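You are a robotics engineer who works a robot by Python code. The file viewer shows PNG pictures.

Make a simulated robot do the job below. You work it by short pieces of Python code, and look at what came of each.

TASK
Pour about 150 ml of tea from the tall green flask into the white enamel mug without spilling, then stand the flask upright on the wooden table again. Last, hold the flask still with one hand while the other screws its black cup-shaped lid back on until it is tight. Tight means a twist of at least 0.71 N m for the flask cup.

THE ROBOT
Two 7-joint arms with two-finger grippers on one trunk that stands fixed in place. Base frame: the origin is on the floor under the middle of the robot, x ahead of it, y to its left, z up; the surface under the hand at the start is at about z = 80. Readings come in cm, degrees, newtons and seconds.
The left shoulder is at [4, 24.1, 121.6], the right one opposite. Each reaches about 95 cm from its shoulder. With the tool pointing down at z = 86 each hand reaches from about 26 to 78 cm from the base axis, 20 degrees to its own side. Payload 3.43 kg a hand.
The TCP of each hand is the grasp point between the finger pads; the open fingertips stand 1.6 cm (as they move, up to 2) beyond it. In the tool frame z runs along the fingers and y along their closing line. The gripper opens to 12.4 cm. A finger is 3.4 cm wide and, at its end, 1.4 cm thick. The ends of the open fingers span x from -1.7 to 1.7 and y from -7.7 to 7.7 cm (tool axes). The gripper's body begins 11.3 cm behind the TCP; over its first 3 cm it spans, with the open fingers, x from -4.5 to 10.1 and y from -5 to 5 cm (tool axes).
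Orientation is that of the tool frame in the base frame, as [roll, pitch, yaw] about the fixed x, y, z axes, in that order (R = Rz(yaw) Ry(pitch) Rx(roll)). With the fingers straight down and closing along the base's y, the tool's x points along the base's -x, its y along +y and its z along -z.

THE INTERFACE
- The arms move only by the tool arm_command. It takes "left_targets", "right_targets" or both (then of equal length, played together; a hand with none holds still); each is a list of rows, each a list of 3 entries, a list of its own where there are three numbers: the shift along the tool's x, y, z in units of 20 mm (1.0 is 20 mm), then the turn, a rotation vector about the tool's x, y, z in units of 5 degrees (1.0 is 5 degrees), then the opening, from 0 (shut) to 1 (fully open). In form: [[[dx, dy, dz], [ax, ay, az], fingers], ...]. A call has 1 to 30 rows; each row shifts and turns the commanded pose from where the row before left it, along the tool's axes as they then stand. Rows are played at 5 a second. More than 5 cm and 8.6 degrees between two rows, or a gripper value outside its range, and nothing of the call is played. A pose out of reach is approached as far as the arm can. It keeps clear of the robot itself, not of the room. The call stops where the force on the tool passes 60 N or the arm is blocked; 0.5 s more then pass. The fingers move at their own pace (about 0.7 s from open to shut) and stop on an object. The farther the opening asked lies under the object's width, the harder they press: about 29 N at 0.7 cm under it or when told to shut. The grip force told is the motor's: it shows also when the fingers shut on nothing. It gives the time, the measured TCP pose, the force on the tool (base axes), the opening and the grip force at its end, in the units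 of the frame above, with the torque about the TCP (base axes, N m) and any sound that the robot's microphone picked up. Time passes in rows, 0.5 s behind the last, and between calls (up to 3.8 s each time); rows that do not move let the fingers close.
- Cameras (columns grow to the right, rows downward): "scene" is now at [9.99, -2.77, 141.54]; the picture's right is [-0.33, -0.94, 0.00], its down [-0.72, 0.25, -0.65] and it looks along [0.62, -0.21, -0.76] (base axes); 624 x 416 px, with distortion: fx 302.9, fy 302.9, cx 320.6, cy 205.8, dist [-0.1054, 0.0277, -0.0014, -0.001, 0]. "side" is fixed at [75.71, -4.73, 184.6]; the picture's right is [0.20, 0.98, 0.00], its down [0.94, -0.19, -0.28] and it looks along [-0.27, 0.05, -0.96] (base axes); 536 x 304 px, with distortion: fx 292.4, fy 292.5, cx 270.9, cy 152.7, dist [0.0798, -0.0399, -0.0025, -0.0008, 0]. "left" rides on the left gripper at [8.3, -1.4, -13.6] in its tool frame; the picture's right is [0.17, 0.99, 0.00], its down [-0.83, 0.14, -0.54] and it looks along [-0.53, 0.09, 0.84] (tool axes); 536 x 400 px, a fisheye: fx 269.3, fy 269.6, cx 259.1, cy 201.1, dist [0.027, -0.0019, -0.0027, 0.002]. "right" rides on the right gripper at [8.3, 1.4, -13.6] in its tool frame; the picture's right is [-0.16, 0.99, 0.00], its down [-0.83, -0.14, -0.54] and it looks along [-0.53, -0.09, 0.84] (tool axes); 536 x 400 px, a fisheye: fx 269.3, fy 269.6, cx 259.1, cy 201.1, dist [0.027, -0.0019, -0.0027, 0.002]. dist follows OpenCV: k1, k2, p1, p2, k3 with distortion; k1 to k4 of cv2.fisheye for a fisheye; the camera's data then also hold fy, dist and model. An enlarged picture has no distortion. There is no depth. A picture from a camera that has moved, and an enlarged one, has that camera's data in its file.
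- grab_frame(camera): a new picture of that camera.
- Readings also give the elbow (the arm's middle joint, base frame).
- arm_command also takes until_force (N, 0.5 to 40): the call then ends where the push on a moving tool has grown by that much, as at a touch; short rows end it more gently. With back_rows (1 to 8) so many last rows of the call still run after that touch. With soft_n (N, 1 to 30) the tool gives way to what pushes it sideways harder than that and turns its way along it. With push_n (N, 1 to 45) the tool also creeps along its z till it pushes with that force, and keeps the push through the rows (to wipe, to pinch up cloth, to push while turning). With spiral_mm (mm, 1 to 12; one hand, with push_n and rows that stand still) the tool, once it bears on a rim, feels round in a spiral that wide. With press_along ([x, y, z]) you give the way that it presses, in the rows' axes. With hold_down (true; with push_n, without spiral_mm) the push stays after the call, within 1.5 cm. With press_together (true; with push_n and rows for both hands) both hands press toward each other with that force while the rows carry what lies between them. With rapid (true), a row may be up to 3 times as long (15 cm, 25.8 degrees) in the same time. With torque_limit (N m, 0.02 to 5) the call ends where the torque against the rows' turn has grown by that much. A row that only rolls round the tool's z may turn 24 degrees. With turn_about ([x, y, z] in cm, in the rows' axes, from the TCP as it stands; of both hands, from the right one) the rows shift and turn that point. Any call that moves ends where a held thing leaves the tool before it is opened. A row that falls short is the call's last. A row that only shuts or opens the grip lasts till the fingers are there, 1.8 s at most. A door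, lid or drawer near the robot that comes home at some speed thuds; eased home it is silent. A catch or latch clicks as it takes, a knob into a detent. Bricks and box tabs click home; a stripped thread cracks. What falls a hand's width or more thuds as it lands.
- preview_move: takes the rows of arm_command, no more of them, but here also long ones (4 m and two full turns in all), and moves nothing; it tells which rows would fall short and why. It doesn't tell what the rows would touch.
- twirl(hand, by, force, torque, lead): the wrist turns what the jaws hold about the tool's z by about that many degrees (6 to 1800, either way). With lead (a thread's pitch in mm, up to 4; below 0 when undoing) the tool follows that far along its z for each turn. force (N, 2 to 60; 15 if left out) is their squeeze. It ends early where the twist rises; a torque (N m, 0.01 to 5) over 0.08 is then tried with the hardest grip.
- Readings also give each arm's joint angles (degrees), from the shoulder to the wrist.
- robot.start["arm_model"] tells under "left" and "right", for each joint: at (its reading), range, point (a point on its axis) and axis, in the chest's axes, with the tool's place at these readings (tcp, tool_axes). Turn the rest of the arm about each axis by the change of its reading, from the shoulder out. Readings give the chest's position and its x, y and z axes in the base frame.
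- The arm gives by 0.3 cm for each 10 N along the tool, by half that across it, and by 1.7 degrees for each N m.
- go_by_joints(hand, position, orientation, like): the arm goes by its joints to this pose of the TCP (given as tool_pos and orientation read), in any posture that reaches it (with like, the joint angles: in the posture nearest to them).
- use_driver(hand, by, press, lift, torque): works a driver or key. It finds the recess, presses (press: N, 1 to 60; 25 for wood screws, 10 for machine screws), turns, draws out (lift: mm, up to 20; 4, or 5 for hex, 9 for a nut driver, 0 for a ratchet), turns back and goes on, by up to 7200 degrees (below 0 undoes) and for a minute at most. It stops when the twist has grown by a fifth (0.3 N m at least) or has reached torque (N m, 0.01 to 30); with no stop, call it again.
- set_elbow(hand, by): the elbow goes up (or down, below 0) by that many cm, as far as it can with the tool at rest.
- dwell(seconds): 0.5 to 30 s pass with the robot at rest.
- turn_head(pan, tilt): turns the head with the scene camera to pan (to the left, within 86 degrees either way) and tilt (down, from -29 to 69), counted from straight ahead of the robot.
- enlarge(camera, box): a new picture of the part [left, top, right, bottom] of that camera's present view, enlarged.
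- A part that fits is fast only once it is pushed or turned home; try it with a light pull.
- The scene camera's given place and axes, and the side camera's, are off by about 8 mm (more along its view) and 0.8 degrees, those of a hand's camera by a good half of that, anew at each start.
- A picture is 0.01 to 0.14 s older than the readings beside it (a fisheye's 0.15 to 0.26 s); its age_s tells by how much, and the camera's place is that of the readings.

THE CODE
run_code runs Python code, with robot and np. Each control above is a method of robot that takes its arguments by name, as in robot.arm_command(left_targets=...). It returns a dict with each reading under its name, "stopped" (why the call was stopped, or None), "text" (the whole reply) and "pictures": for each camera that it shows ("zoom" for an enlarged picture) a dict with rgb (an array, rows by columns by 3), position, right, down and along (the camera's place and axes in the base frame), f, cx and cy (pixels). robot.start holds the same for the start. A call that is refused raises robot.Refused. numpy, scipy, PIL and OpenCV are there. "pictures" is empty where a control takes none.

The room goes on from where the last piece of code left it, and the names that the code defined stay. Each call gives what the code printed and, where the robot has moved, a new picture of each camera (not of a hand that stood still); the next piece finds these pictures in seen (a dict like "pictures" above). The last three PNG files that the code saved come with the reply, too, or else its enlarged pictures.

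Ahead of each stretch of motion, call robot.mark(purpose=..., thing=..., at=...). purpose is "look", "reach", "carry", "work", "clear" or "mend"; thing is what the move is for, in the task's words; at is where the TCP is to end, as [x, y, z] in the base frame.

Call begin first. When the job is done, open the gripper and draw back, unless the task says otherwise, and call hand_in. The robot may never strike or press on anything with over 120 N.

Request:
begin()

```text
The code runs in /workdir/runs/start0.
time_s: 0.0
left_tool_pos: [31.16, 13.29, 123.59]
left_orientation: [-179.9, 0.0, -177.2]
left_wrist_force: [0.4, -0.2, -0.4]
left_torque: [-0.03, 0.01, 0.03]
left_width: 12.4
left_gripper_force: 0.0
left_joint angles: [119.2, 39.1, -72.8, 121.8, -99.9, 133.7, -134.7]
left_elbow: [29.66, 44.66, 137.11]
right_tool_pos: [32.61, -9.35, 127.45]
right_orientation: [179.9, 0.0, -177.4]
right_wrist_force: [0.2, 0.2, 0.5]
right_torque: [0.03, -0.01, 0.03]
right_width: 12.43
right_gripper_force: 0.1
right_joint angles: [129.7, 32.7, -81.7, 112.1, -92.8, 128.5, -141.7]
right_elbow: [28.6, -41.24, 142.73]
chest position: [0.02, 0.08, 121.55]
chest axes: [[1.0, 0.0, 0.0], [0.0, 1.0, 0.0], [0.0, 0.0, 1.0]]
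head pan, tilt: [-19.1, 49.3]
at 0 s; pictures: scene, right, left, side
```

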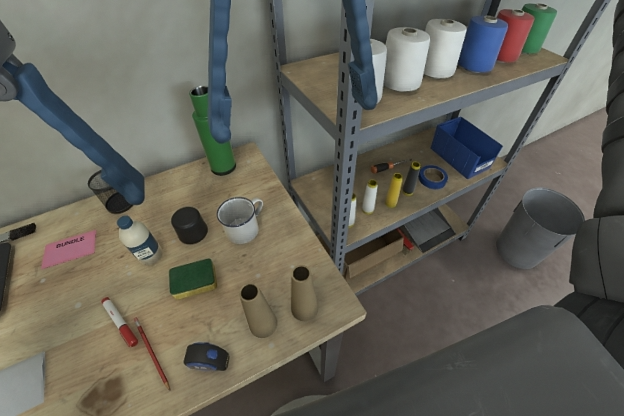

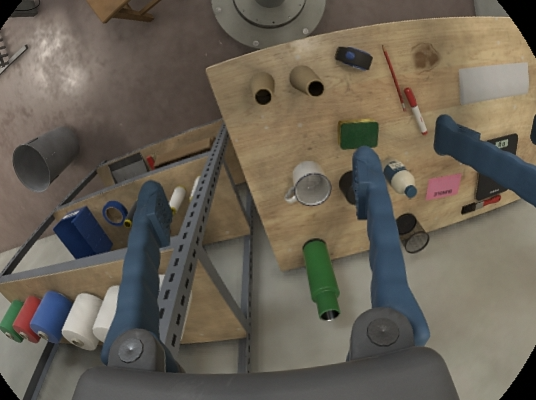

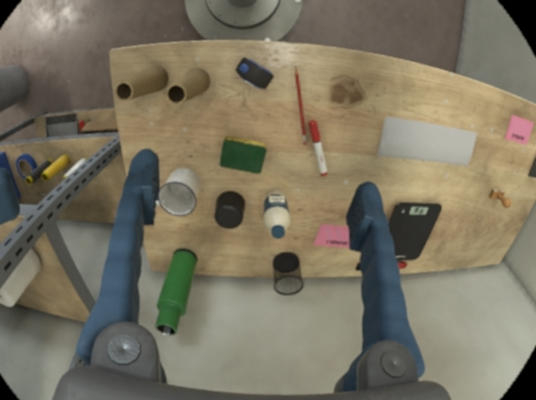

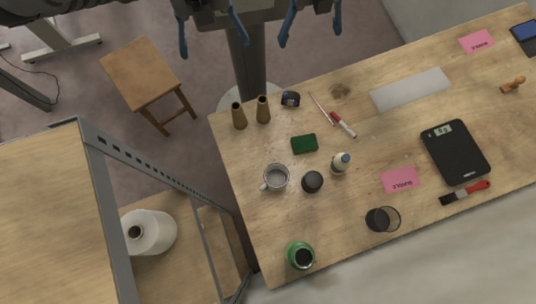

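```python
import json
s=robot.start
print(s.keys())
print(s['arm_model'])
for k,v in s['pictures'].items():
    print(k,{a:(b if a!='rgb' else b.shape) for a,b in v.items()})
r=robot.enlarge(camera='scene',box=[140,70,300,260])
print(r['text']); Z1=r['pictures']['zoom'];print({a:(b if a!='rgb' else b.shape) for a,b in Z1.items()})
r=robot.enlarge(camera='side',box=[240,140,370,290]); Z2=r['pictures']['zoom']
print({a:(b if a!='rgb' else b.shape) for a,b in Z2.items()})
r=robot.enlarge(camera='right',box=[260,150,400,330]); Z3=r['pictures']['zoom']
print({a:(b if a!='rgb' else b.shape) for a,b in Z3.items()})
```

```text
dict_keys(['stopped', 'text', 'time_s', 'left_tool_pos', 'left_orientation', 'left_wrist_force', 'left_torque', 'left_width', 'left_gripper_force', 'left_joint angles', 'left_elbow', 'right_tool_pos', 'right_orientation', 'right_wrist_force', 'right_torque', 'right_width', 'right_gripper_force', 'right_joint angles', 'right_elbow', 'chest position', 'chest axes', 'head pan, tilt', 'pictures', 'arm_model'])
{'left': {'at': [119.24, 39.13, -72.77, 121.82, -99.89, 133.75, -134.73], 'range': [[-66.0, 170.0], [-23.0, 147.0], [-147.0, 147.0], [2.0, 144.0], [-164.0, 164.0], [-164.0, 164.0], [-172.0, 172.0]], 'point': [[4.0, 16.83, 0.0], [4.0, 24.12, 0.0], [11.44, 31.06, 4.16], [29.98, 44.92, 15.61], [32.06, 35.13, 20.4], [31.31, 13.36, 26.51], [31.31, 13.35, 21.01]], 'axis': [[0.0, -1.0, 0.0], [-0.4885, 0.0, 0.8726], [-0.6769, -0.631, -0.3789], [0.6297, -0.2298, -0.7421], [0.033, 0.9623, -0.2701], [0.585, 0.6397, 0.4986], [0.0007, 0.0018, 1.0]], 'slides': [False, False, False, False, False, False, False], 'tcp': [31.29, 13.32, 2.01], 'tool_axes': [[-0.9988, -0.0489, 0.0008], [-0.0489, 0.9988, -0.0017], [-0.0007, -0.0018, -1.0]]}, 'right': {'at': [129.67, 32.66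, -81.65, 112.06, -92.81, 128.48, -141.7], 'range': [[-66.0, 170.0], [-23.0, 147.0], [-147.0, 147.0], [2.0, 144.0], [-164.0, 164.0], [-164.0, 164.0], [-172.0, 172.0]], 'point': [[4.0, -16.84, 0.0], [4.0, -24.13, 0.0], [11.12, -30.06, 5.9], [28.73, -41.29, 21.1], [31.53, -31.5, 25.5], [32.7, -9.45, 30.42], [32.7, -9.44, 24.92]], 'axis': [[0.0, -1.0, 0.0], [0.6383, 0.0, -0.7698], [0.648, -0.5397, 0.5374], [-0.6919, -0.1222, 0.7116], [0.0517, 0.9747, 0.2176], [-0.5676, 0.6548, -0.4991], [-0.0003, 0.0013, -1.0]], 'slides': [False, False, False, False, False, False, False], 'tcp': [32.69, -9.42, 5.92], 'tool_axes': [[-0.9989, -0.0461, 0.0002], [-0.0461, 0.9989, 0.0013], [-0.0003, 0.0013, -1.0]]}}
scene {'position': array([  9.99,  -2.77, 141.54]), 'right': array([-0.328 , -0.9447,  0.    ]), 'down': array([-0.7158,  0.2485, -0.6526]), 'along': array([ 0.6165, -0.2141, -0.7577]), 'f': 302.9, 'cx': 320.6, 'cy': 205.8, 'fy': 302.9, 'dist': array([-0.1054,  0.0277, -0.0014, -0.001 ,  0.    ]), 'model': 'radial', 'age_s': 0.023, 'rgb': (416, 624, 3)}
right {'position': array([ 24.21,  -8.5 , 141.09]), 'right': array([0.12  , 0.9928, 0.0012]), 'down': array([ 0.8358, -0.1017,  0.5394]), 'along': array([ 0.5357, -0.0638, -0.842 ]), 'f': 269.3, 'cx': 259.1, 'cy': 201.1, 'fy': 269.6, 'dist': array([ 0.027 , -0.0019, -0.0027,  0.002 ]), 'model': 'fisheye', 'age_s': 0.185, 'rgb': (400, 536, 3)}
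left {'position': array([ 23.04,  11.77, 137.11]), 'right': array([-2.127e-01,  9.771e-01, -9.000e-04]), 'down': array([0.8233, 0.1797, 0.5384]), 'along': array([ 0.5263,  0.1138, -0.8427]), 'f': 269.3, 'cx': 259.1, 'cy': 201.1, 'fy': 269.6, 'dist': array([ 0.027 , -0.0019, -0.0027,  0.002 ]), 'model': 'fisheye', 'age_s': 0.211, 'rgb': (400, 536, 3)}
side {'position': array([ 75.71,  -4.73, 184.6 ]), 'right': array([0.1956, 0.9807, 0.    ]), 'down': array([ 0.9426, -0.188 , -0.2759]), 'along': array([-0.2706,  0.054 , -0.9612]), 'f': 292.4, 'cx': 270.9, 'cy': 152.7, 'fy': 292.5, 'dist': array([ 0.0798, -0.0399, -0.0025, -0.0008,  0.    ]), 'model': 'radial', 'age_s': 0.017, 'rgb': (304, 536, 3)}
2.08 times; it has an f, cx and cy of its own
{'position': array([  9.99,  -2.77, 141.54]), 'right': array([-0.328 , -0.9447,  0.    ]), 'down': array([-0.7158,  0.2485, -0.6526]), 'along': array([ 0.6165, -0.2141, -0.7577]), 'f': 628.6, 'cx': 530.7, 'cy': 296.5, 'age_s': 0.023, 'rgb': (414, 624, 3)}
{'position': array([ 75.71,  -4.73, 184.6 ]), 'right': array([0.1956, 0.9807, 0.    ]), 'down': array([ 0.9426, -0.188 , -0.2759]), 'along': array([-0.2706,  0.054 , -0.9612]), 'f': 604.2, 'cx': 198.3, 'cy': 26.1, 'age_s': 0.017, 'rgb': (306, 536, 3)}
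{'position': array([ 24.21,  -8.5 , 141.09]), 'right': array([0.12  , 0.9928, 0.0012]), 'down': array([ 0.8358, -0.1017,  0.5394]), 'along': array([ 0.5357, -0.0638, -0.842 ]), 'f': 689.1, 'cx': 52.5, 'cy': 144.3, 'age_s': 0.185, 'rgb': (536, 536, 3)}
at 0 s; pictures: 002_zoom.png, 003_zoom.png, 004_zoom.png
```

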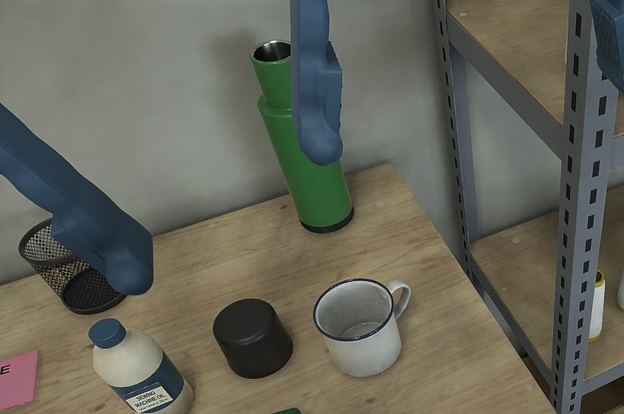

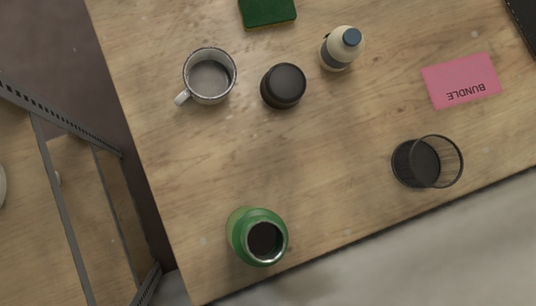

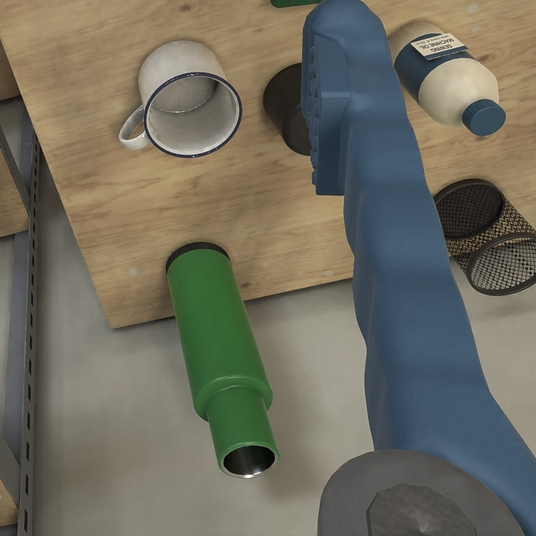

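```python
import cv2
from PIL import Image, ImageDraw
from scipy.spatial.transform import Rotation as Rot
from scipy.optimize import least_squares
np.set_printoptions(precision=2,suppress=True,linewidth=150)
def ray(c,u,v):
    K=np.array([[c['f'],0,c['cx']],[0,c.get('fy',c['f']),c['cy']],[0,0,1.]])
    p=np.array([[[u,v]]],float)
    if c.get('model')=='fisheye': x,y=cv2.fisheye.undistortPoints(p,K,np.array(c['dist']))[0,0]
    elif c.get('model')=='radial': x,y=cv2.undistortPoints(p,K,np.array(c['dist']))[0,0]
    else: x,y=(u-c['cx'])/c['f'],(v-c['cy'])/c['f']
    d=x*np.array(c['right'])+y*np.array(c['down'])+np.array(c['along'])
    return np.array(c['position']),d/np.linalg.norm(d)
def proj(c,P):
    P=np.atleast_2d(np.array(P,float))-np.array(c['position'])
    X=np.stack([P@np.array(c['right']),P@np.array(c['down']),P@np.array(c['along'])],1)
    K=np.array([[c['f'],0,c['cx']],[0,c.get('fy',c['f']),c['cy']],[0,0,1.]])
    if c.get('model')=='fisheye': return cv2.fisheye.projectPoints(X[None],np.zeros(3),np.zeros(3),K,np.array(c['dist']))[0][0]
    d=np.array(c['dist']) if c.get('model')=='radial' else np.zeros(5)
    return cv2.projectPoints(X,np.zeros(3),np.zeros(3),K,d)[0][:,0]
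def onz(c,u,v,z):
    o,d=ray(c,u,v); return o+d*(z-o[2])/d[2]
def tri(obs):
    A=np.zeros((3,3));b=np.zeros(3);R=[]
    for c,u,v in obs:
        o,d=ray(c,u,v);M=np.eye(3)-np.outer(d,d);A+=M;b+=M@o;R.append((o,M))
    p=np.linalg.solve(A,b)
    return p,[round(float(np.linalg.norm(M@(p-o))),2) for o,M in R]
def zoom(cam,box):
    return robot.enlarge(camera=cam,box=[int(b) for b in box])['pictures']['zoom']
S0=s['pictures']
print('mouth',tri([(Z1,272,51),(Z2,264,241),(Z3,249,461)]))
print('mug rim',tri([(Z1,354,309),(Z2,209.5,73),(Z3,193,115)]))
print('corner',tri([(Z1,392,163),(Z3,111,329),(S0['side'],269,289)]))
print('corner2',tri([(S0['scene'],366,314),(S0['right'],206,69),(S0['side'],207.5,116),(S0['left'],110,50)]))
F1=zoom('scene',[170,75,260,185]);F2=zoom('side',[275,232,325,280]);F3=zoom('right',[280,230,365,330])
```

```text
mouth (array([ 82.07,   2.28, 105.76]), [0.69, 0.05, 0.68])
mug rim (array([56.71,  0.72, 88.79]), [0.69, 0.19, 0.84])
corner (array([91.07, -8.64, 81.24]), [0.53, 0.69, 0.24])
corner2 (array([ 27.82, -19.54,  81.7 ]), [0.88, 0.79, 0.14, 0.32])
at 0 s; pictures: 005_zoom.png, 006_zoom.png, 007_zoom.png
```

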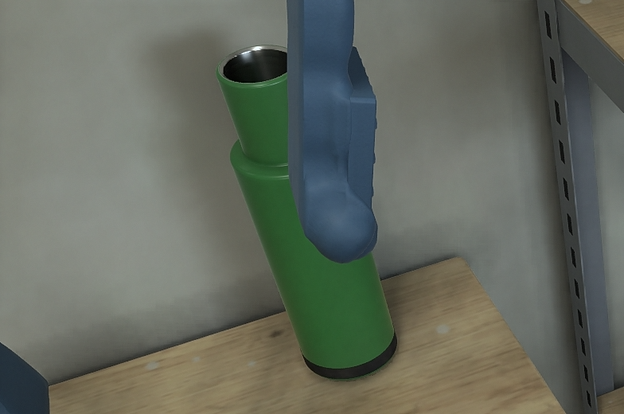

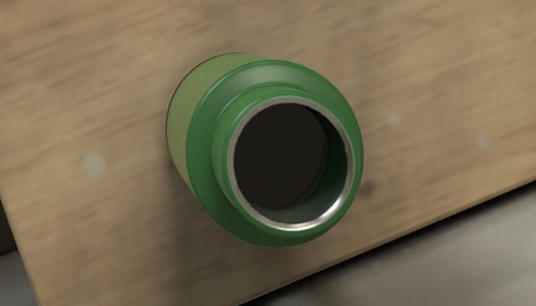

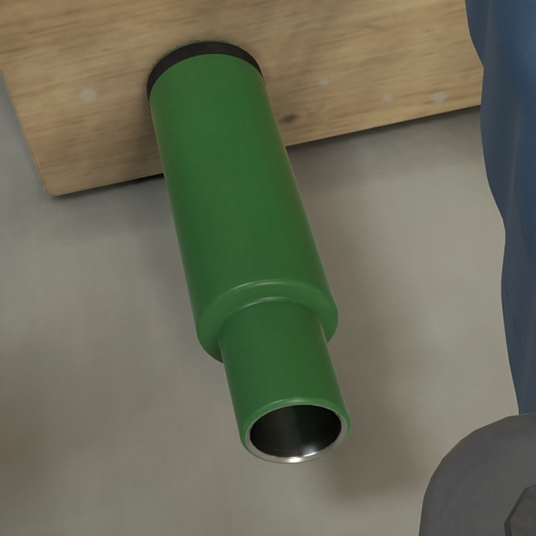

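```python
def rectify(c,x0,x1,y0,y1,z,res=0.1):
    xs=np.arange(x1,x0,-res);ys=np.arange(y1,y0,-res)
    X,Y=np.meshgrid(xs,ys,indexing='ij')
    P=np.stack([X.ravel(),Y.ravel(),np.full(X.size,z)],1)-np.array(c['position'])
    a=P@np.array(c['along'])
    if c.get('model') is None:
        uv=np.stack([P@np.array(c['right'])/a*c['f']+c['cx'],P@np.array(c['down'])/a*c['f']+c['cy']],1)
    else: uv=proj(c,P+np.array(c['position']))
    uv=uv.reshape(X.shape+(2,)).astype(np.float32)
    return cv2.remap(c['rgb'],uv[...,0],uv[...,1],cv2.INTER_CUBIC)
T={}
T['scene']=zoom('scene',[0,130,380,416]);T['side']=zoom('side',[200,70,450,295]);T['right']=zoom('right',[200,30,480,280]);T['left']=zoom('left',[105,35,370,290])
ims=[rectify(T[k],20,95,-22,35,80.5,0.12) for k in T]
Image.fromarray(np.hstack(ims[:2])).save('a.png');Image.fromarray(np.hstack(ims[2:])).save('b.png')
```

```text
at 0 s; pictures: a.png, b.png
```

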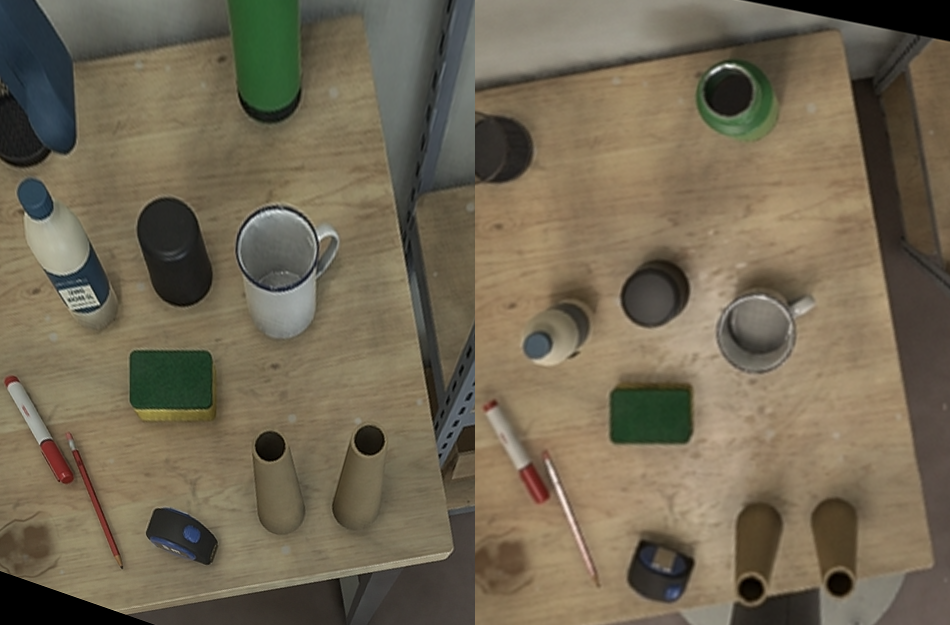

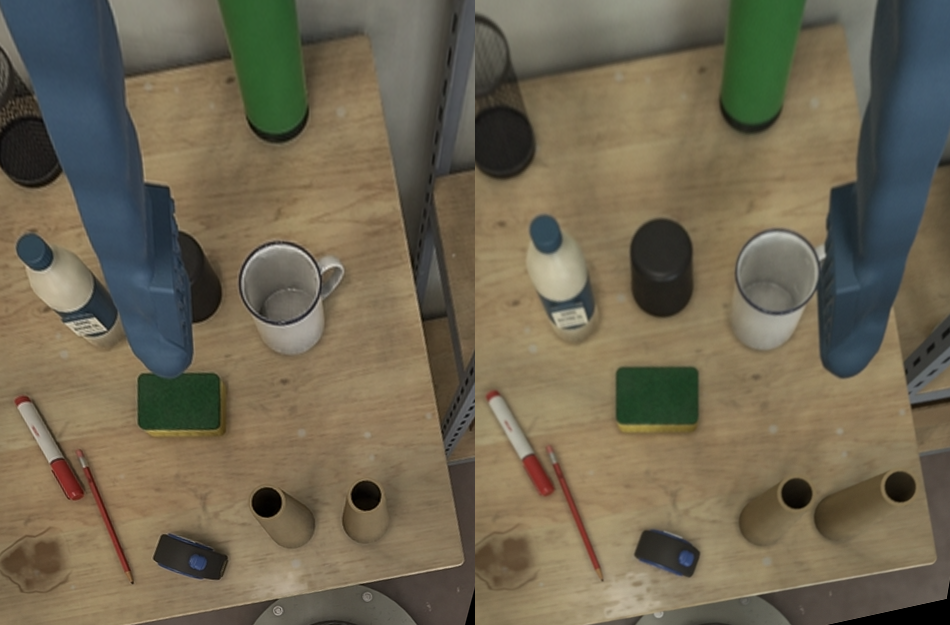

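```python
keys=list(T)
def hp(im):
    g=cv2.cvtColor(im,cv2.COLOR_RGB2GRAY).astype(np.float32)
    return cv2.GaussianBlur(g,(0,0),1.5)-cv2.GaussianBlur(g,(0,0),8)
H={k:hp(i) for k,i in zip(keys,ims)}
def rp(u,v): return np.array([95-0.12*v,35-0.12*u,80.5])
def woodmask(im):
    h=cv2.cvtColor(cv2.GaussianBlur(im,(0,0),1),cv2.COLOR_RGB2HSV)
    return (h[...,0]>10)&(h[...,0]<25)&(h[...,1]>30)&(h[...,2]>70)
M={k:woodmask(i) for k,i in zip(keys,ims)}
for k in keys: M[k][420:610,235:445]=False
tracks=[]
w=24;sr=28
for v in range(56,570,22):
  for u in range(56,420,22):
    if M['right'][v-w:v+w,u-w:u+w].mean()<0.99: continue
    t=H['right'][v-w:v+w+1,u-w:u+w+1]
    tr={'right':proj(T['right'],rp(u,v))[0]}
    for k in keys:
        if k=='right':continue
        R=cv2.matchTemplate(H[k][v-w-sr:v+w+sr+1,u-w-sr:u+w+sr+1],t,cv2.TM_CCOEFF_NORMED)
        _,m,_,(a,b)=cv2.minMaxLoc(R)
        if m>0.7 and 0<a<2*sr and 0<b<2*sr:
            da=0.5*(R[b,a-1]-R[b,a+1])/(R[b,a-1]-2*m+R[b,a+1]);db=0.5*(R[b-1,a]-R[b+1,a])/(R[b-1,a]-2*m+R[b+1,a])
            tr[k]=proj(T[k],rp(u+a+da-sr,v+b+db-sr))[0]
    if len(tr)>1: tracks.append((rp(u,v),tr))
print(len(tracks),{k:sum(k in t for _,t in tracks) for k in keys})
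def corr(c,p):
    c=dict(c);R=Rot.from_rotvec(np.radians(p[3:])).as_matrix()
    c['position']=np.array(c['position'])+p[:3]
    for a in('right','down','along'):c[a]=R@np.array(c[a])
    return c
def rr(k,u,v): return proj(T[k],rp(u-(475 if k in('side','left') else 0),v))[0]
free=[{'scene':(Z1,272,51),'side':(F2,292,163.5),'right':(F3,296,432)},
 {'scene':(Z1,354,309),'side':(Z2,209.5,73),'right':(Z3,193,115),'left':(T['left'],*rr('left',777.5,273))},
 {k:(T[k],*rr(k,*p)) for k,p in {'scene':(270,446),'side':(751,589),'right':(266,501.5),'left':(796.5,493)}.items()},
 {k:(T[k],*rr(k,*p)) for k,p in {'scene':(369.5,440),'side':(839,583.5),'right':(366,495.5),'left':(899.5,486.5)}.items()}]
def rays(c,uv):
    d=((uv[:,0]-c['cx'])/c['f'])[:,None]*c['right']+((uv[:,1]-c['cy'])/c['f'])[:,None]*c['down']+c['along'];return d
def resid(x):
    P={k:x[6*i:6*i+6] for i,k in enumerate(keys)};z=x[24];C={k:corr(T[k],P[k]) for k in keys}
    r=[]
    for k in keys:
        sg=1 if k in('scene','side') else 0.55
        r+=list(P[k][:3]/(0.55*sg))+list(P[k][3:]/(0.5*sg))
        if k=='right':continue
        A=np.array([t['right'] for _,t in tracks if k in t]);B=np.array([t[k] for _,t in tracks if k in t])
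        a=rays(C['right'],A);b=rays(C[k],B)
        pa=C['right']['position']+a*((z-C['right']['position'][2])/a[:,2])[:,None];pb=C[k]['position']+b*((z-C[k]['position'][2])/b[:,2])[:,None]
        e=(pa-pb)[:,:2].ravel()/0.06
        r+=list(np.sign(e)*np.sqrt(2*np.log1p(e*e/2)))
    for f in free:
        p,e=tri([(corr(c,P[k]),u,v) for k,(c,u,v) in f.items()]); r+=[float(np.linalg.norm(np.cross(p-ray(corr(c,P[k]),u,v)[0],ray(corr(c,P[k]),u,v)[1])))/0.1 for k,(c,u,v) in f.items()]
    r.append((z-80)/0.6)
    return np.array(r)
x0=np.zeros(25);x0[24]=80.3
sol=least_squares(resid,x0)
CP={k:sol.x[6*i:6*i+6] for i,k in enumerate(keys)};print(CP,sol.x[24],np.sqrt(np.mean(sol.fun**2)))
for f in free: print(tri([(corr(c,CP[k]),u,v) for k,(c,u,v) in f.items()]))
L1=zoom('scene',[160,185,275,255]);L2=zoom('side',[255,155,330,200]);L3=zoom('left',[150,155,255,240])
```

```text
84 {'scene': 78, 'side': 61, 'right': 84, 'left': 56}
{'scene': array([-0.94, -0.66,  0.38, -0.03,  0.49,  0.19]), 'side': array([-0.15, -0.04, -0.4 , -0.07, -0.27,  0.11]), 'right': array([ 0.1 ,  0.36,  0.2 ,  0.19, -0.14, -0.17]), 'left': array([ 0.23, -0.15, -0.27,  0.25,  0.19,  0.06])} 80.29067486941872 0.7146443806003573
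(array([ 82.37,   2.33, 105.36]), [0.01, 0.01, 0.02])
(array([56.98,  0.68, 87.81]), [0.06, 0.05, 0.11, 0.1])
(array([32.41,  0.67, 95.71]), [0.04, 0.03, 0.05, 0.01])
(array([32.97, -8.32, 95.67]), [0.02, 0.02, 0.02, 0.04])
at 0 s; pictures: 012_zoom.png, 013_zoom.png, 014_zoom.png
```

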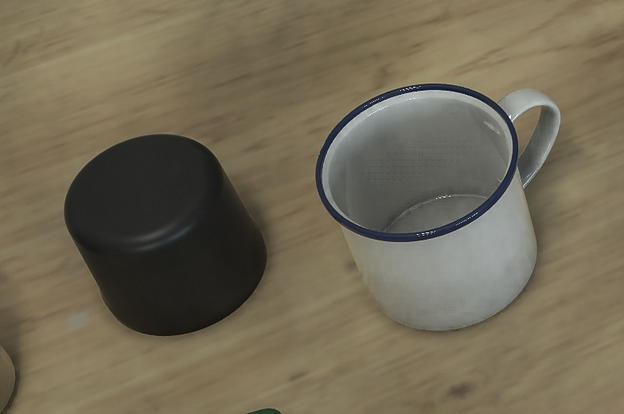

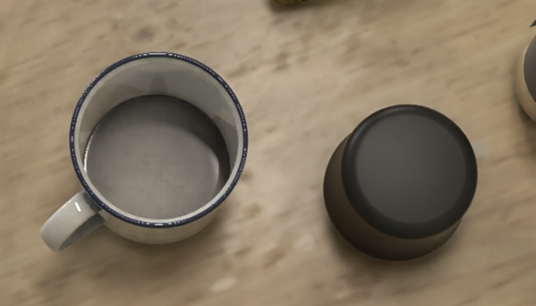

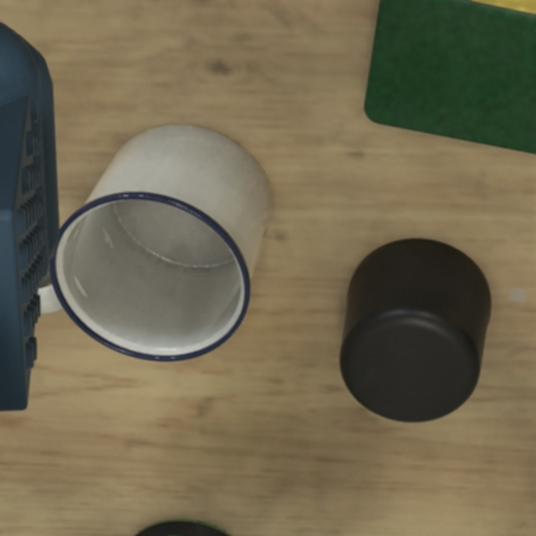

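```python
ZT=80.3
cF1,cF2,cF3=corr(F1,CP['scene']),corr(F2,CP['side']),corr(F3,CP['right'])
cL1,cL2,cL3=corr(L1,CP['scene']),corr(L2,CP['side']),corr(L3,CP['left'])
def fitc(obs,init,z=None):
    def f(x):
        zz=x[3] if z is None else z
        return [np.linalg.norm(onz(c,u,v,zz)[:2]-x[:2])-x[2] for c,pts in obs for u,v in pts]
    s_=least_squares(f,init);return s_.x,np.abs(s_.fun).max().round(2)
print('mug rim outer',fitc([(cL1,[(316,177),(432,83),(518,150),(400,242)]),(cL2,[(69,138),(158,51.5),(248,138),(158,228)]),(cL3,[(130,192),(251,288),(165,361),(50,265)])],[57,.7,4.3,88]))
print('mug base',fitc([(cL1,[(440,331),(537,255),(500,312),(390,318)]),(cL3,[(180,124),(230,138),(140,135)])],[57,.7,4.3,88],ZT+0.3))
print('mug inner floor',fitc([(cL1,[(450,195),(410,207),(387,228)]),(cL2,[(155,95),(85,165),(230,165)]),(cL3,[(200,267),(150,253),(118,218)])],[57,.7,4.3,81]))
print('lid base',fitc([(cL1,[(170,336),(267,258),(235,311),(120,321)]),(cL2,[(323,190),(395,261),(345,241)]),(cL3,[(415,238),(465,256),(370,254)])],[60,12,3.5,81],ZT+0.1))
print('lid top',fitc([(cL1,[(165,134),(64,212),(95,158),(210,152)]),(cL2,[(410,104),(478,172),(458,124),(362,123)]),(cL3,[(412,421),(340,360),(360,401),(462,404)])],[60,12,3.5,86]))
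print('flask base',fitc([(cF1,[(340,379),(397,342),(375,370),(310,367)]),(cF3,[(207,41),(160,62),(250,55)]),(cF2,[(166,128),(230,53),(185,78)])],[82,2,3.5,81],ZT+0.1))
print('flask mouth inner',fitc([(cF1,[(223,72),(245,83),(260,49)]),(cF3,[(250,437),(342,426),(295,405),(297,457)]),(cF2,[(233,163),(350,165),(290,103),(292,223)])],[82,2,2,105]))
print('flask neck outer',fitc([(cF1,[(216,74)]),(cF3,[(240,436),(351,423)]),(cF2,[(226,163)])],[82,2,2,105],105))
def circ(c,r,z,n=60):
    a=np.linspace(0,2*np.pi,n);return np.stack([c[0]+r*np.cos(a),c[1]+r*np.sin(a),np.full(n,z)],1)
def over(c,curves,sc=1):
    im=cv2.resize(c['rgb'],None,fx=sc,fy=sc).copy()
    for cu in curves:
        for p in proj(c,cu): cv2.circle(im,(int(round(p[0]*sc)),int(round(p[1]*sc))),1,(255,0,0),-1)
    return im
FC=np.array([82.37,2.33])
cs=[circ(FC,3.7,ZT),circ(FC,3.7,99),circ(FC,2.65,100.3),circ(FC,2.65,105.1),circ(FC,2.2,105.36)]
Image.fromarray(over(cF1,cs)).save('a.png');Image.fromarray(over(cF2,cs)).save('b.png');Image.fromarray(over(cF3,cs)).save('c.png')
```

```text
mug rim outer (array([57.04,  0.7 ,  4.43, 87.91]), np.float64(0.12))
mug base (array([56.93,  0.7 ,  4.11, 88.  ]), np.float64(0.17))
mug inner floor (array([57.07,  0.72,  3.86, 80.45]), np.float64(0.15))
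lid base (array([60.58, 12.72,  3.77, 81.  ]), np.float64(0.17))
lid top (array([60.69, 12.8 ,  3.38, 86.06]), np.float64(0.09))
flask base (array([82.35,  2.21,  3.73, 81.  ]), np.float64(0.17))
flask mouth inner (array([ 82.35,   2.3 ,   2.22, 105.31]), np.float64(0.1))
flask neck outer (array([ 82.84,   2.33,   2.69, 105.  ]), np.float64(0.09))
at 0 s; pictures: a.png, b.png, c.png
```

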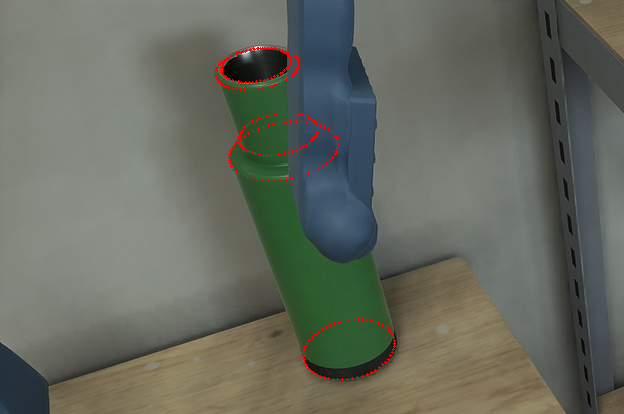

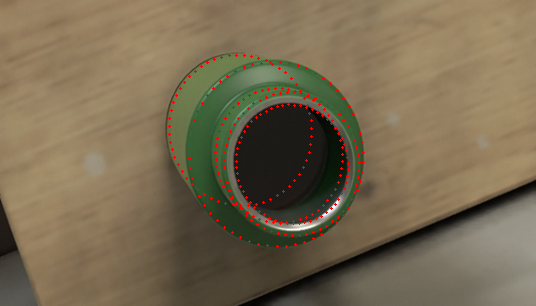

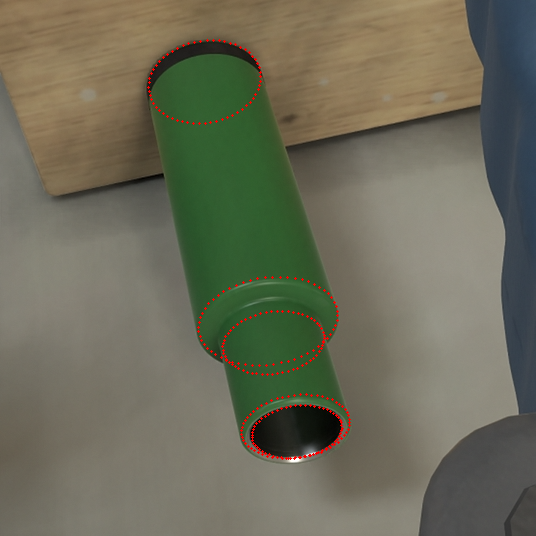

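```python
acc=np.mean([zoom('side',[275,232,325,280])['rgb'].astype(float) for _ in range(3)],0)
cr=acc[90:240,215:370]
cr=np.clip((cr-10)*5,0,255).astype(np.uint8)
Image.fromarray(cv2.resize(cr,None,fx=4,fy=4,interpolation=cv2.INTER_CUBIC)).save('a.png')
C0={k:corr(S0[k],CP[k]) for k in S0}
print('bottle top',tri([(corr(T[k],CP[k]),*rr(k,*p)) for k,p in {'scene':(32,193),'side':(536,346.5),'right':(30,247),'left':(544,228)}.items()]))
print('pen cup',tri([(corr(Z2,CP['side']),436,161),(C0['left'],288.5,285),(C0['right'],415.5,241.5)]))
Image.fromarray(cv2.resize(S0['side']['rgb'],None,fx=2,fy=2,interpolation=cv2.INTER_CUBIC)).save('b.png')
Image.fromarray(cv2.resize(S0['scene']['rgb'],None,fx=2,fy=2,interpolation=cv2.INTER_CUBIC)).save('c.png')
```

```text
bottle top (array([56.68, 23.1 , 94.09]), [0.07, 0.01, 0.03, 0.05])
pen cup (array([77.56, 31.92, 89.08]), [0.18, 0.11, 0.22])
at 0 s; pictures: a.png, b.png, c.png
```

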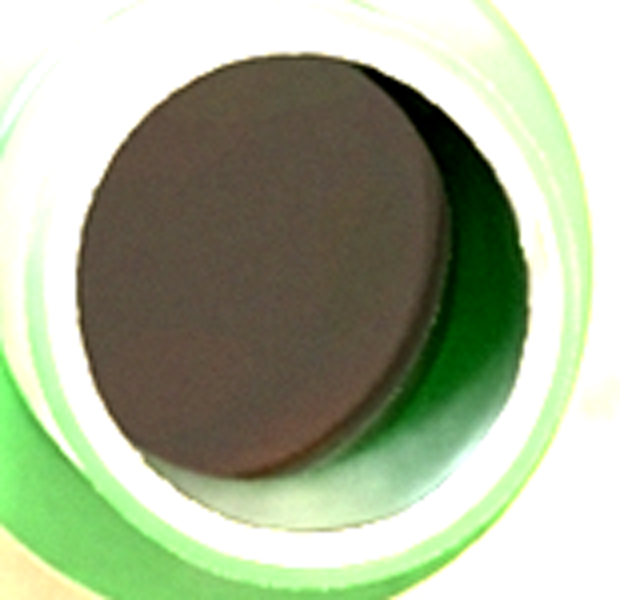

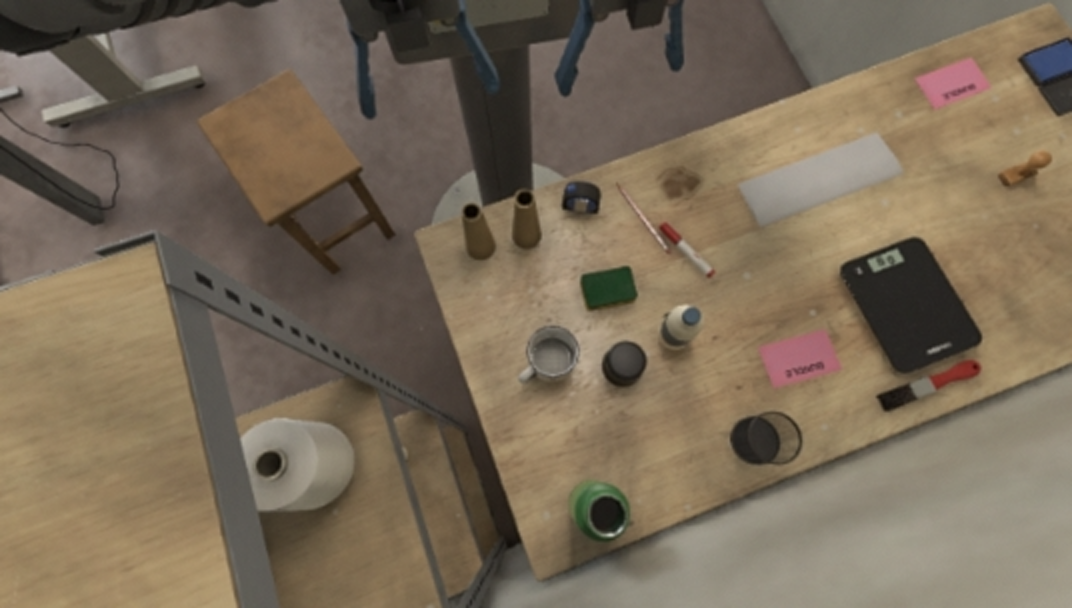

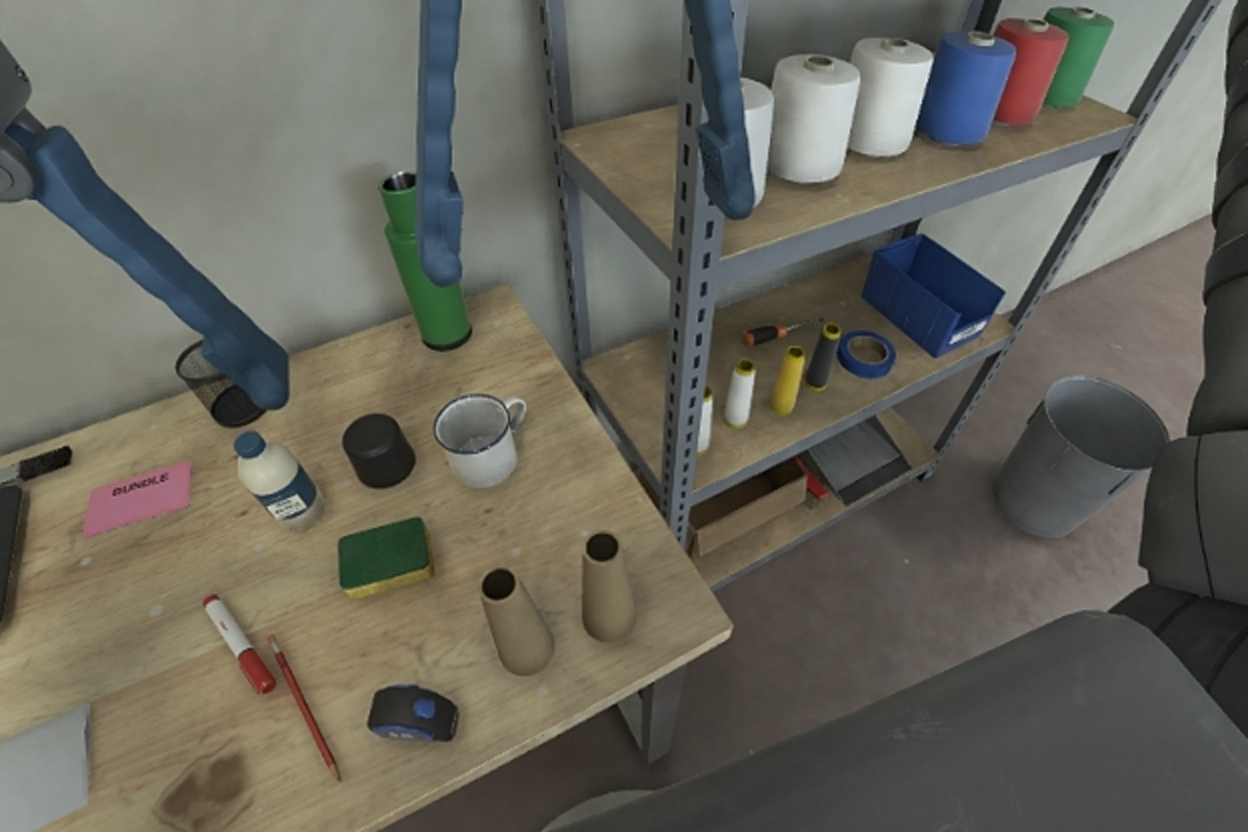

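```python
pts=np.array([(360,66),(410,120),(440,180),(447,230),(435,310),(400,380),(350,440),(300,468),(240,478),(190,472),(145,453)])/4+[215-0.375,90-0.375]
for z in (100,98,96,94,92,90,88):
    print(z,np.array([np.linalg.norm(onz(cF2,u,v,z)[:2]-FC) for u,v in pts]))
# shelf post: vertical line intersection
def vert(obs):
    A=[];b=[]
    for c,u,v in obs:
        o,d=ray(c,u,v);n=np.array([-d[1],d[0]]);n/=np.linalg.norm(n);A.append(n);b.append(n@o[:2])
    return np.linalg.lstsq(np.array(A),np.array(b),rcond=None)[0]
print('post',vert([(C0['scene'],696/2,250/2),(C0['scene'],680/2,500/2),(C0['side'],156/2,234/2),(C0['side'],465/2,428/2)]))
print('rear post',vert([(C0['scene'],563/2,140/2),(C0['side'],502/2,541/2)]))
print('table corners',onz(C0['side'],540/2,579/2,ZT),onz(C0['side'],415/2,232/2,ZT),onz(C0['side'],1070/2,362/2,ZT))
AM=s['arm_model'];CH=np.array(s['chest position'])
def fk(hand,q,full=False):
    m=AM[hand];R=np.eye(3);t=np.zeros(3);pts=[];axs=[]
    for i in range(7):
        a=np.array(m['axis'][i]);a=a/np.linalg.norm(a);p=np.array(m['point'][i])
        pts.append(R@p+t+CH);axs.append(R@a)
        th=np.radians(q[i]-m['at'][i]);K=np.array([[0,-a[2],a[1]],[a[2],0,-a[0]],[-a[1],a[0],0]])
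        Ri=np.eye(3)+np.sin(th)*K+(1-np.cos(th))*K@K
        t=R@(p-Ri@p)+t;R=R@Ri
    P=R@np.array(m['tcp'])+t+CH;Rt=R@np.array(m['tool_axes']).T
    return (P,Rt,np.array(pts),np.array(axs)) if full else (P,Rt)
for h in('left','right'):
    print(fk(h,s[h+'_joint angles'],True));print(fk(h,[0,0,0,0,0,0,0],True))
```

```text
100 [2.26 2.18 2.13 2.05 1.95 1.91 2.02 2.1  2.16 2.21 2.25]
98 [2.32 2.31 2.32 2.28 2.22 2.19 2.27 2.32 2.33 2.33 2.31]
96 [2.4  2.47 2.53 2.52 2.49 2.46 2.53 2.54 2.51 2.47 2.4 ]
94 [2.5  2.64 2.75 2.77 2.76 2.74 2.79 2.78 2.71 2.63 2.51]
92 [2.62 2.82 2.97 3.02 3.03 3.02 3.06 3.02 2.91 2.8  2.64]
90 [2.76 3.01 3.21 3.27 3.31 3.3  3.33 3.27 3.13 2.98 2.78]
88 [2.91 3.21 3.44 3.53 3.58 3.58 3.59 3.52 3.35 3.17 2.94]
post [ 56.93 -26.42]
rear post [ 93.06 -20.54]
table corners [91.78 -8.28 80.3 ] [ 27.96 -19.97  80.3 ] [74.81 88.82 80.3 ]
(array([ 31.33,  13.38, 123.53]), array([[-1.  , -0.05, -0.  ],
       [-0.05,  1.  , -0.  ],
       [ 0.  , -0.  , -1.  ]]), array([[  4.02,  16.91, 121.55],
       [  4.02,  24.2 , 121.55],
       [ 11.47,  31.14, 125.71],
       [ 30.02,  44.98, 137.15],
       [ 32.11,  35.19, 141.93],
       [ 31.36,  13.42, 148.03],
       [ 31.36,  13.41, 142.53]]), array([[ 0.  , -1.  ,  0.  ],
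       [-0.49,  0.  ,  0.87],
       [-0.68, -0.63, -0.38],
       [ 0.63, -0.23, -0.74],
       [ 0.03,  0.96, -0.27],
       [ 0.59,  0.64,  0.5 ],
       [ 0.  ,  0.  ,  1.  ]]))
(array([ 4.  , 24.21, 27.15]), array([[-1., -0., -0.],
       [-0.,  1.,  0.],
       [ 0.,  0., -1.]]), array([[  4.02,  16.91, 121.55],
       [  4.02,  24.2 , 121.55],
       [  4.02,  24.2 , 110.56],
       [  7.14,  24.21,  84.92],
       [  4.02,  24.21,  74.28],
       [  4.01,  24.21,  51.65],
       [  4.01,  24.21,  46.15]]), array([[ 0.  , -1.  ,  0.  ],
       [ 1.  ,  0.  ,  0.  ],
       [ 0.  ,  0.  ,  1.  ],
       [ 0.  , -1.  ,  0.  ],
       [ 0.  , -0.  ,  1.  ],
       [ 0.  , -0.87,  0.5 ],
       [ 0.  , -0.  ,  1.  ]]))
(array([ 32.7 ,  -9.38, 127.45]), array([[-1.  , -0.05, -0.  ],
       [-0.05,  1.  ,  0.  ],
       [ 0.  ,  0.  , -1.  ]]), array([[  4.02, -16.76, 121.55],
       [  4.02, -24.05, 121.55],
       [ 11.13, -29.99, 127.45],
       [ 28.73, -41.23, 142.65],
       [ 31.54, -31.44, 147.05],
       [ 32.72,  -9.39, 151.95],
       [ 32.72,  -9.38, 146.45]]), array([[ 0.  , -1.  ,  0.  ],
       [ 0.64,  0.  , -0.77],
       [ 0.65, -0.54,  0.54],
       [-0.69, -0.12,  0.71],
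       [ 0.05,  0.97,  0.22],
       [-0.57,  0.65, -0.5 ],
       [-0.  ,  0.  , -1.  ]]))
(array([  4.02, -24.06,  27.16]), array([[-1., -0., -0.],
       [-0.,  1.,  0.],
       [ 0.,  0., -1.]]), array([[  4.02, -16.76, 121.55],
       [  4.02, -24.05, 121.55],
       [  4.02, -24.05, 110.57],
       [  7.15, -24.06,  84.92],
       [  4.03, -24.06,  74.28],
       [  4.03, -24.06,  51.66],
       [  4.02, -24.06,  46.16]]), array([[ 0.  , -1.  ,  0.  ],
       [-1.  ,  0.  ,  0.  ],
       [-0.  , -0.  , -1.  ],
       [ 0.  , -1.  ,  0.  ],
       [ 0.  , -0.  , -1.  ],
       [ 0.  , -0.87, -0.5 ],
       [-0.  ,  0.  , -1.  ]]))
at 0 s; pictures: none, as the robot has not moved
```

```python
g1=zoom('side',[150,0,360,70])
g2=zoom('scene',[0,0,200,220])
g3=zoom('right',[80,130,460,400])
def Rm(o): return Rot.from_euler('xyz',o,degrees=True).as_matrix()
R0=Rm(s['right_orientation']);P0=np.array(s['right_tool_pos'])
for u,v in [(131,350),(382,328),(152,185),(366,150)]:
    o,d=ray(S0['right'],u,v);o=R0.T@(o-P0);d=R0.T@d
    print([o+d*(x-o[0])/d[0] for x in(0,1.7,2.5)])
```

```text
[array([ 0.  , -5.04, -9.56]), array([  1.7 ,  -3.76, -10.39]), array([  2.5 ,  -3.16, -10.78])]
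[array([ 0.  ,  4.03, -9.36]), array([  1.7 ,   3.46, -10.23]), array([  2.5 ,   3.2 , -10.64])]
[array([ 0.  , -8.78,  4.16]), array([ 1.7 , -6.74,  0.53]), array([ 2.5 , -5.78, -1.17])]
[array([0.  , 8.08, 4.64]), array([1.7 , 6.69, 0.92]), array([ 2.5 ,  6.04, -0.83])]
at 0 s; pictures: 018_zoom.png, 019_zoom.png, 020_zoom.png
```

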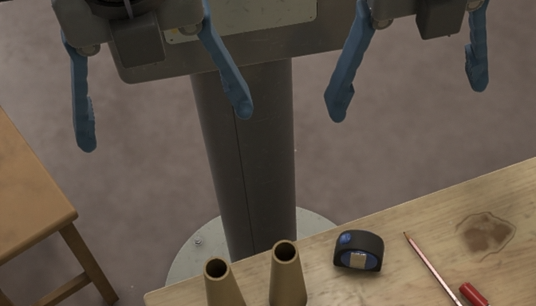

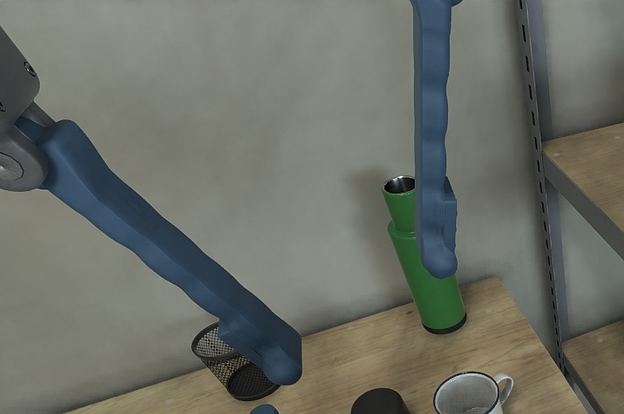

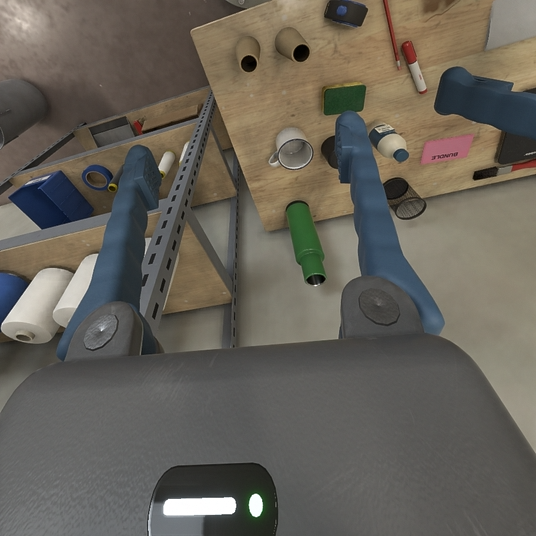

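```python
g1=zoom('right',[120,170,190,260])
g2=zoom('right',[335,140,405,230])
g3=zoom('right',[425,105,505,180])
```

```text
at 0 s; pictures: 021_zoom.png, 022_zoom.png, 023_zoom.png
```

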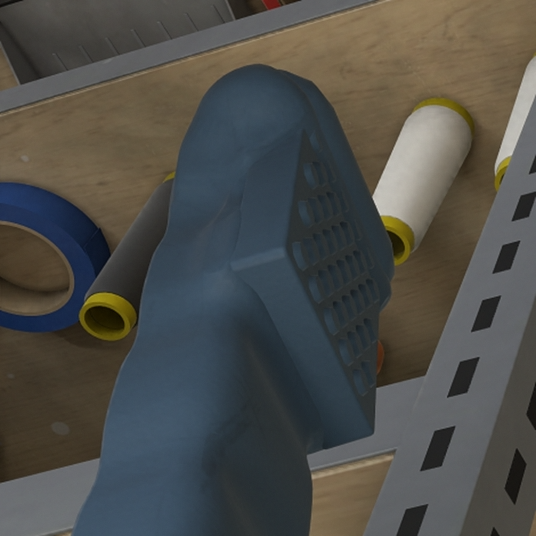

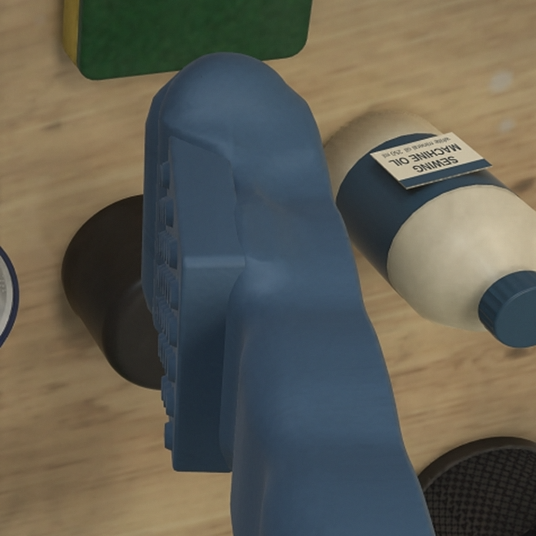

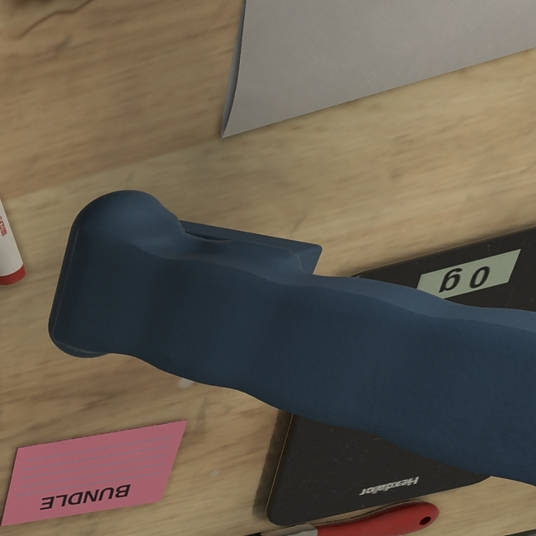

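```python
for c,pp in [(g1,[(303,130),(288,250),(373,433)]),(g2,[(169,137),(182,262),(173,470)])]:
  for u,v in pp:
    o,d=ray(c,u,v);o=R0.T@(o-P0);d=R0.T@d
    print([o+d*(x-o[0])/d[0] for x in(1.7,1.5,-1.5,-1.7)])
```

```text
[array([ 1.7 , -5.94, -0.51]), array([ 1.5 , -6.16, -0.12]), array([-1.5, -9.4,  5.8]), array([-1.7 , -9.62,  6.19])]
[array([ 1.7 , -5.27, -2.84]), array([ 1.5 , -5.47, -2.52]), array([-1.5 , -8.41,  2.35]), array([-1.7 , -8.6 ,  2.67])]
[array([ 1.7 , -3.63, -5.57]), array([ 1.5 , -3.78, -5.33]), array([-1.5 , -5.98, -1.69]), array([-1.7 , -6.13, -1.45])]
[array([ 1.7 ,  5.66, -0.31]), array([1.5 , 5.79, 0.09]), array([-1.5 ,  7.78,  6.09]), array([-1.7 ,  7.91,  6.5 ])]
[array([ 1.7 ,  5.02, -2.72]), array([ 1.5 ,  5.13, -2.39]), array([-1.5 ,  6.83,  2.53]), array([-1.7 ,  6.94,  2.86])]
[array([ 1.7 ,  4.07, -5.49]), array([ 1.5 ,  4.15, -5.25]), array([-1.5 ,  5.42, -1.58]), array([-1.7 ,  5.51, -1.33])]
at 0 s; pictures: none, as the robot has not moved
```

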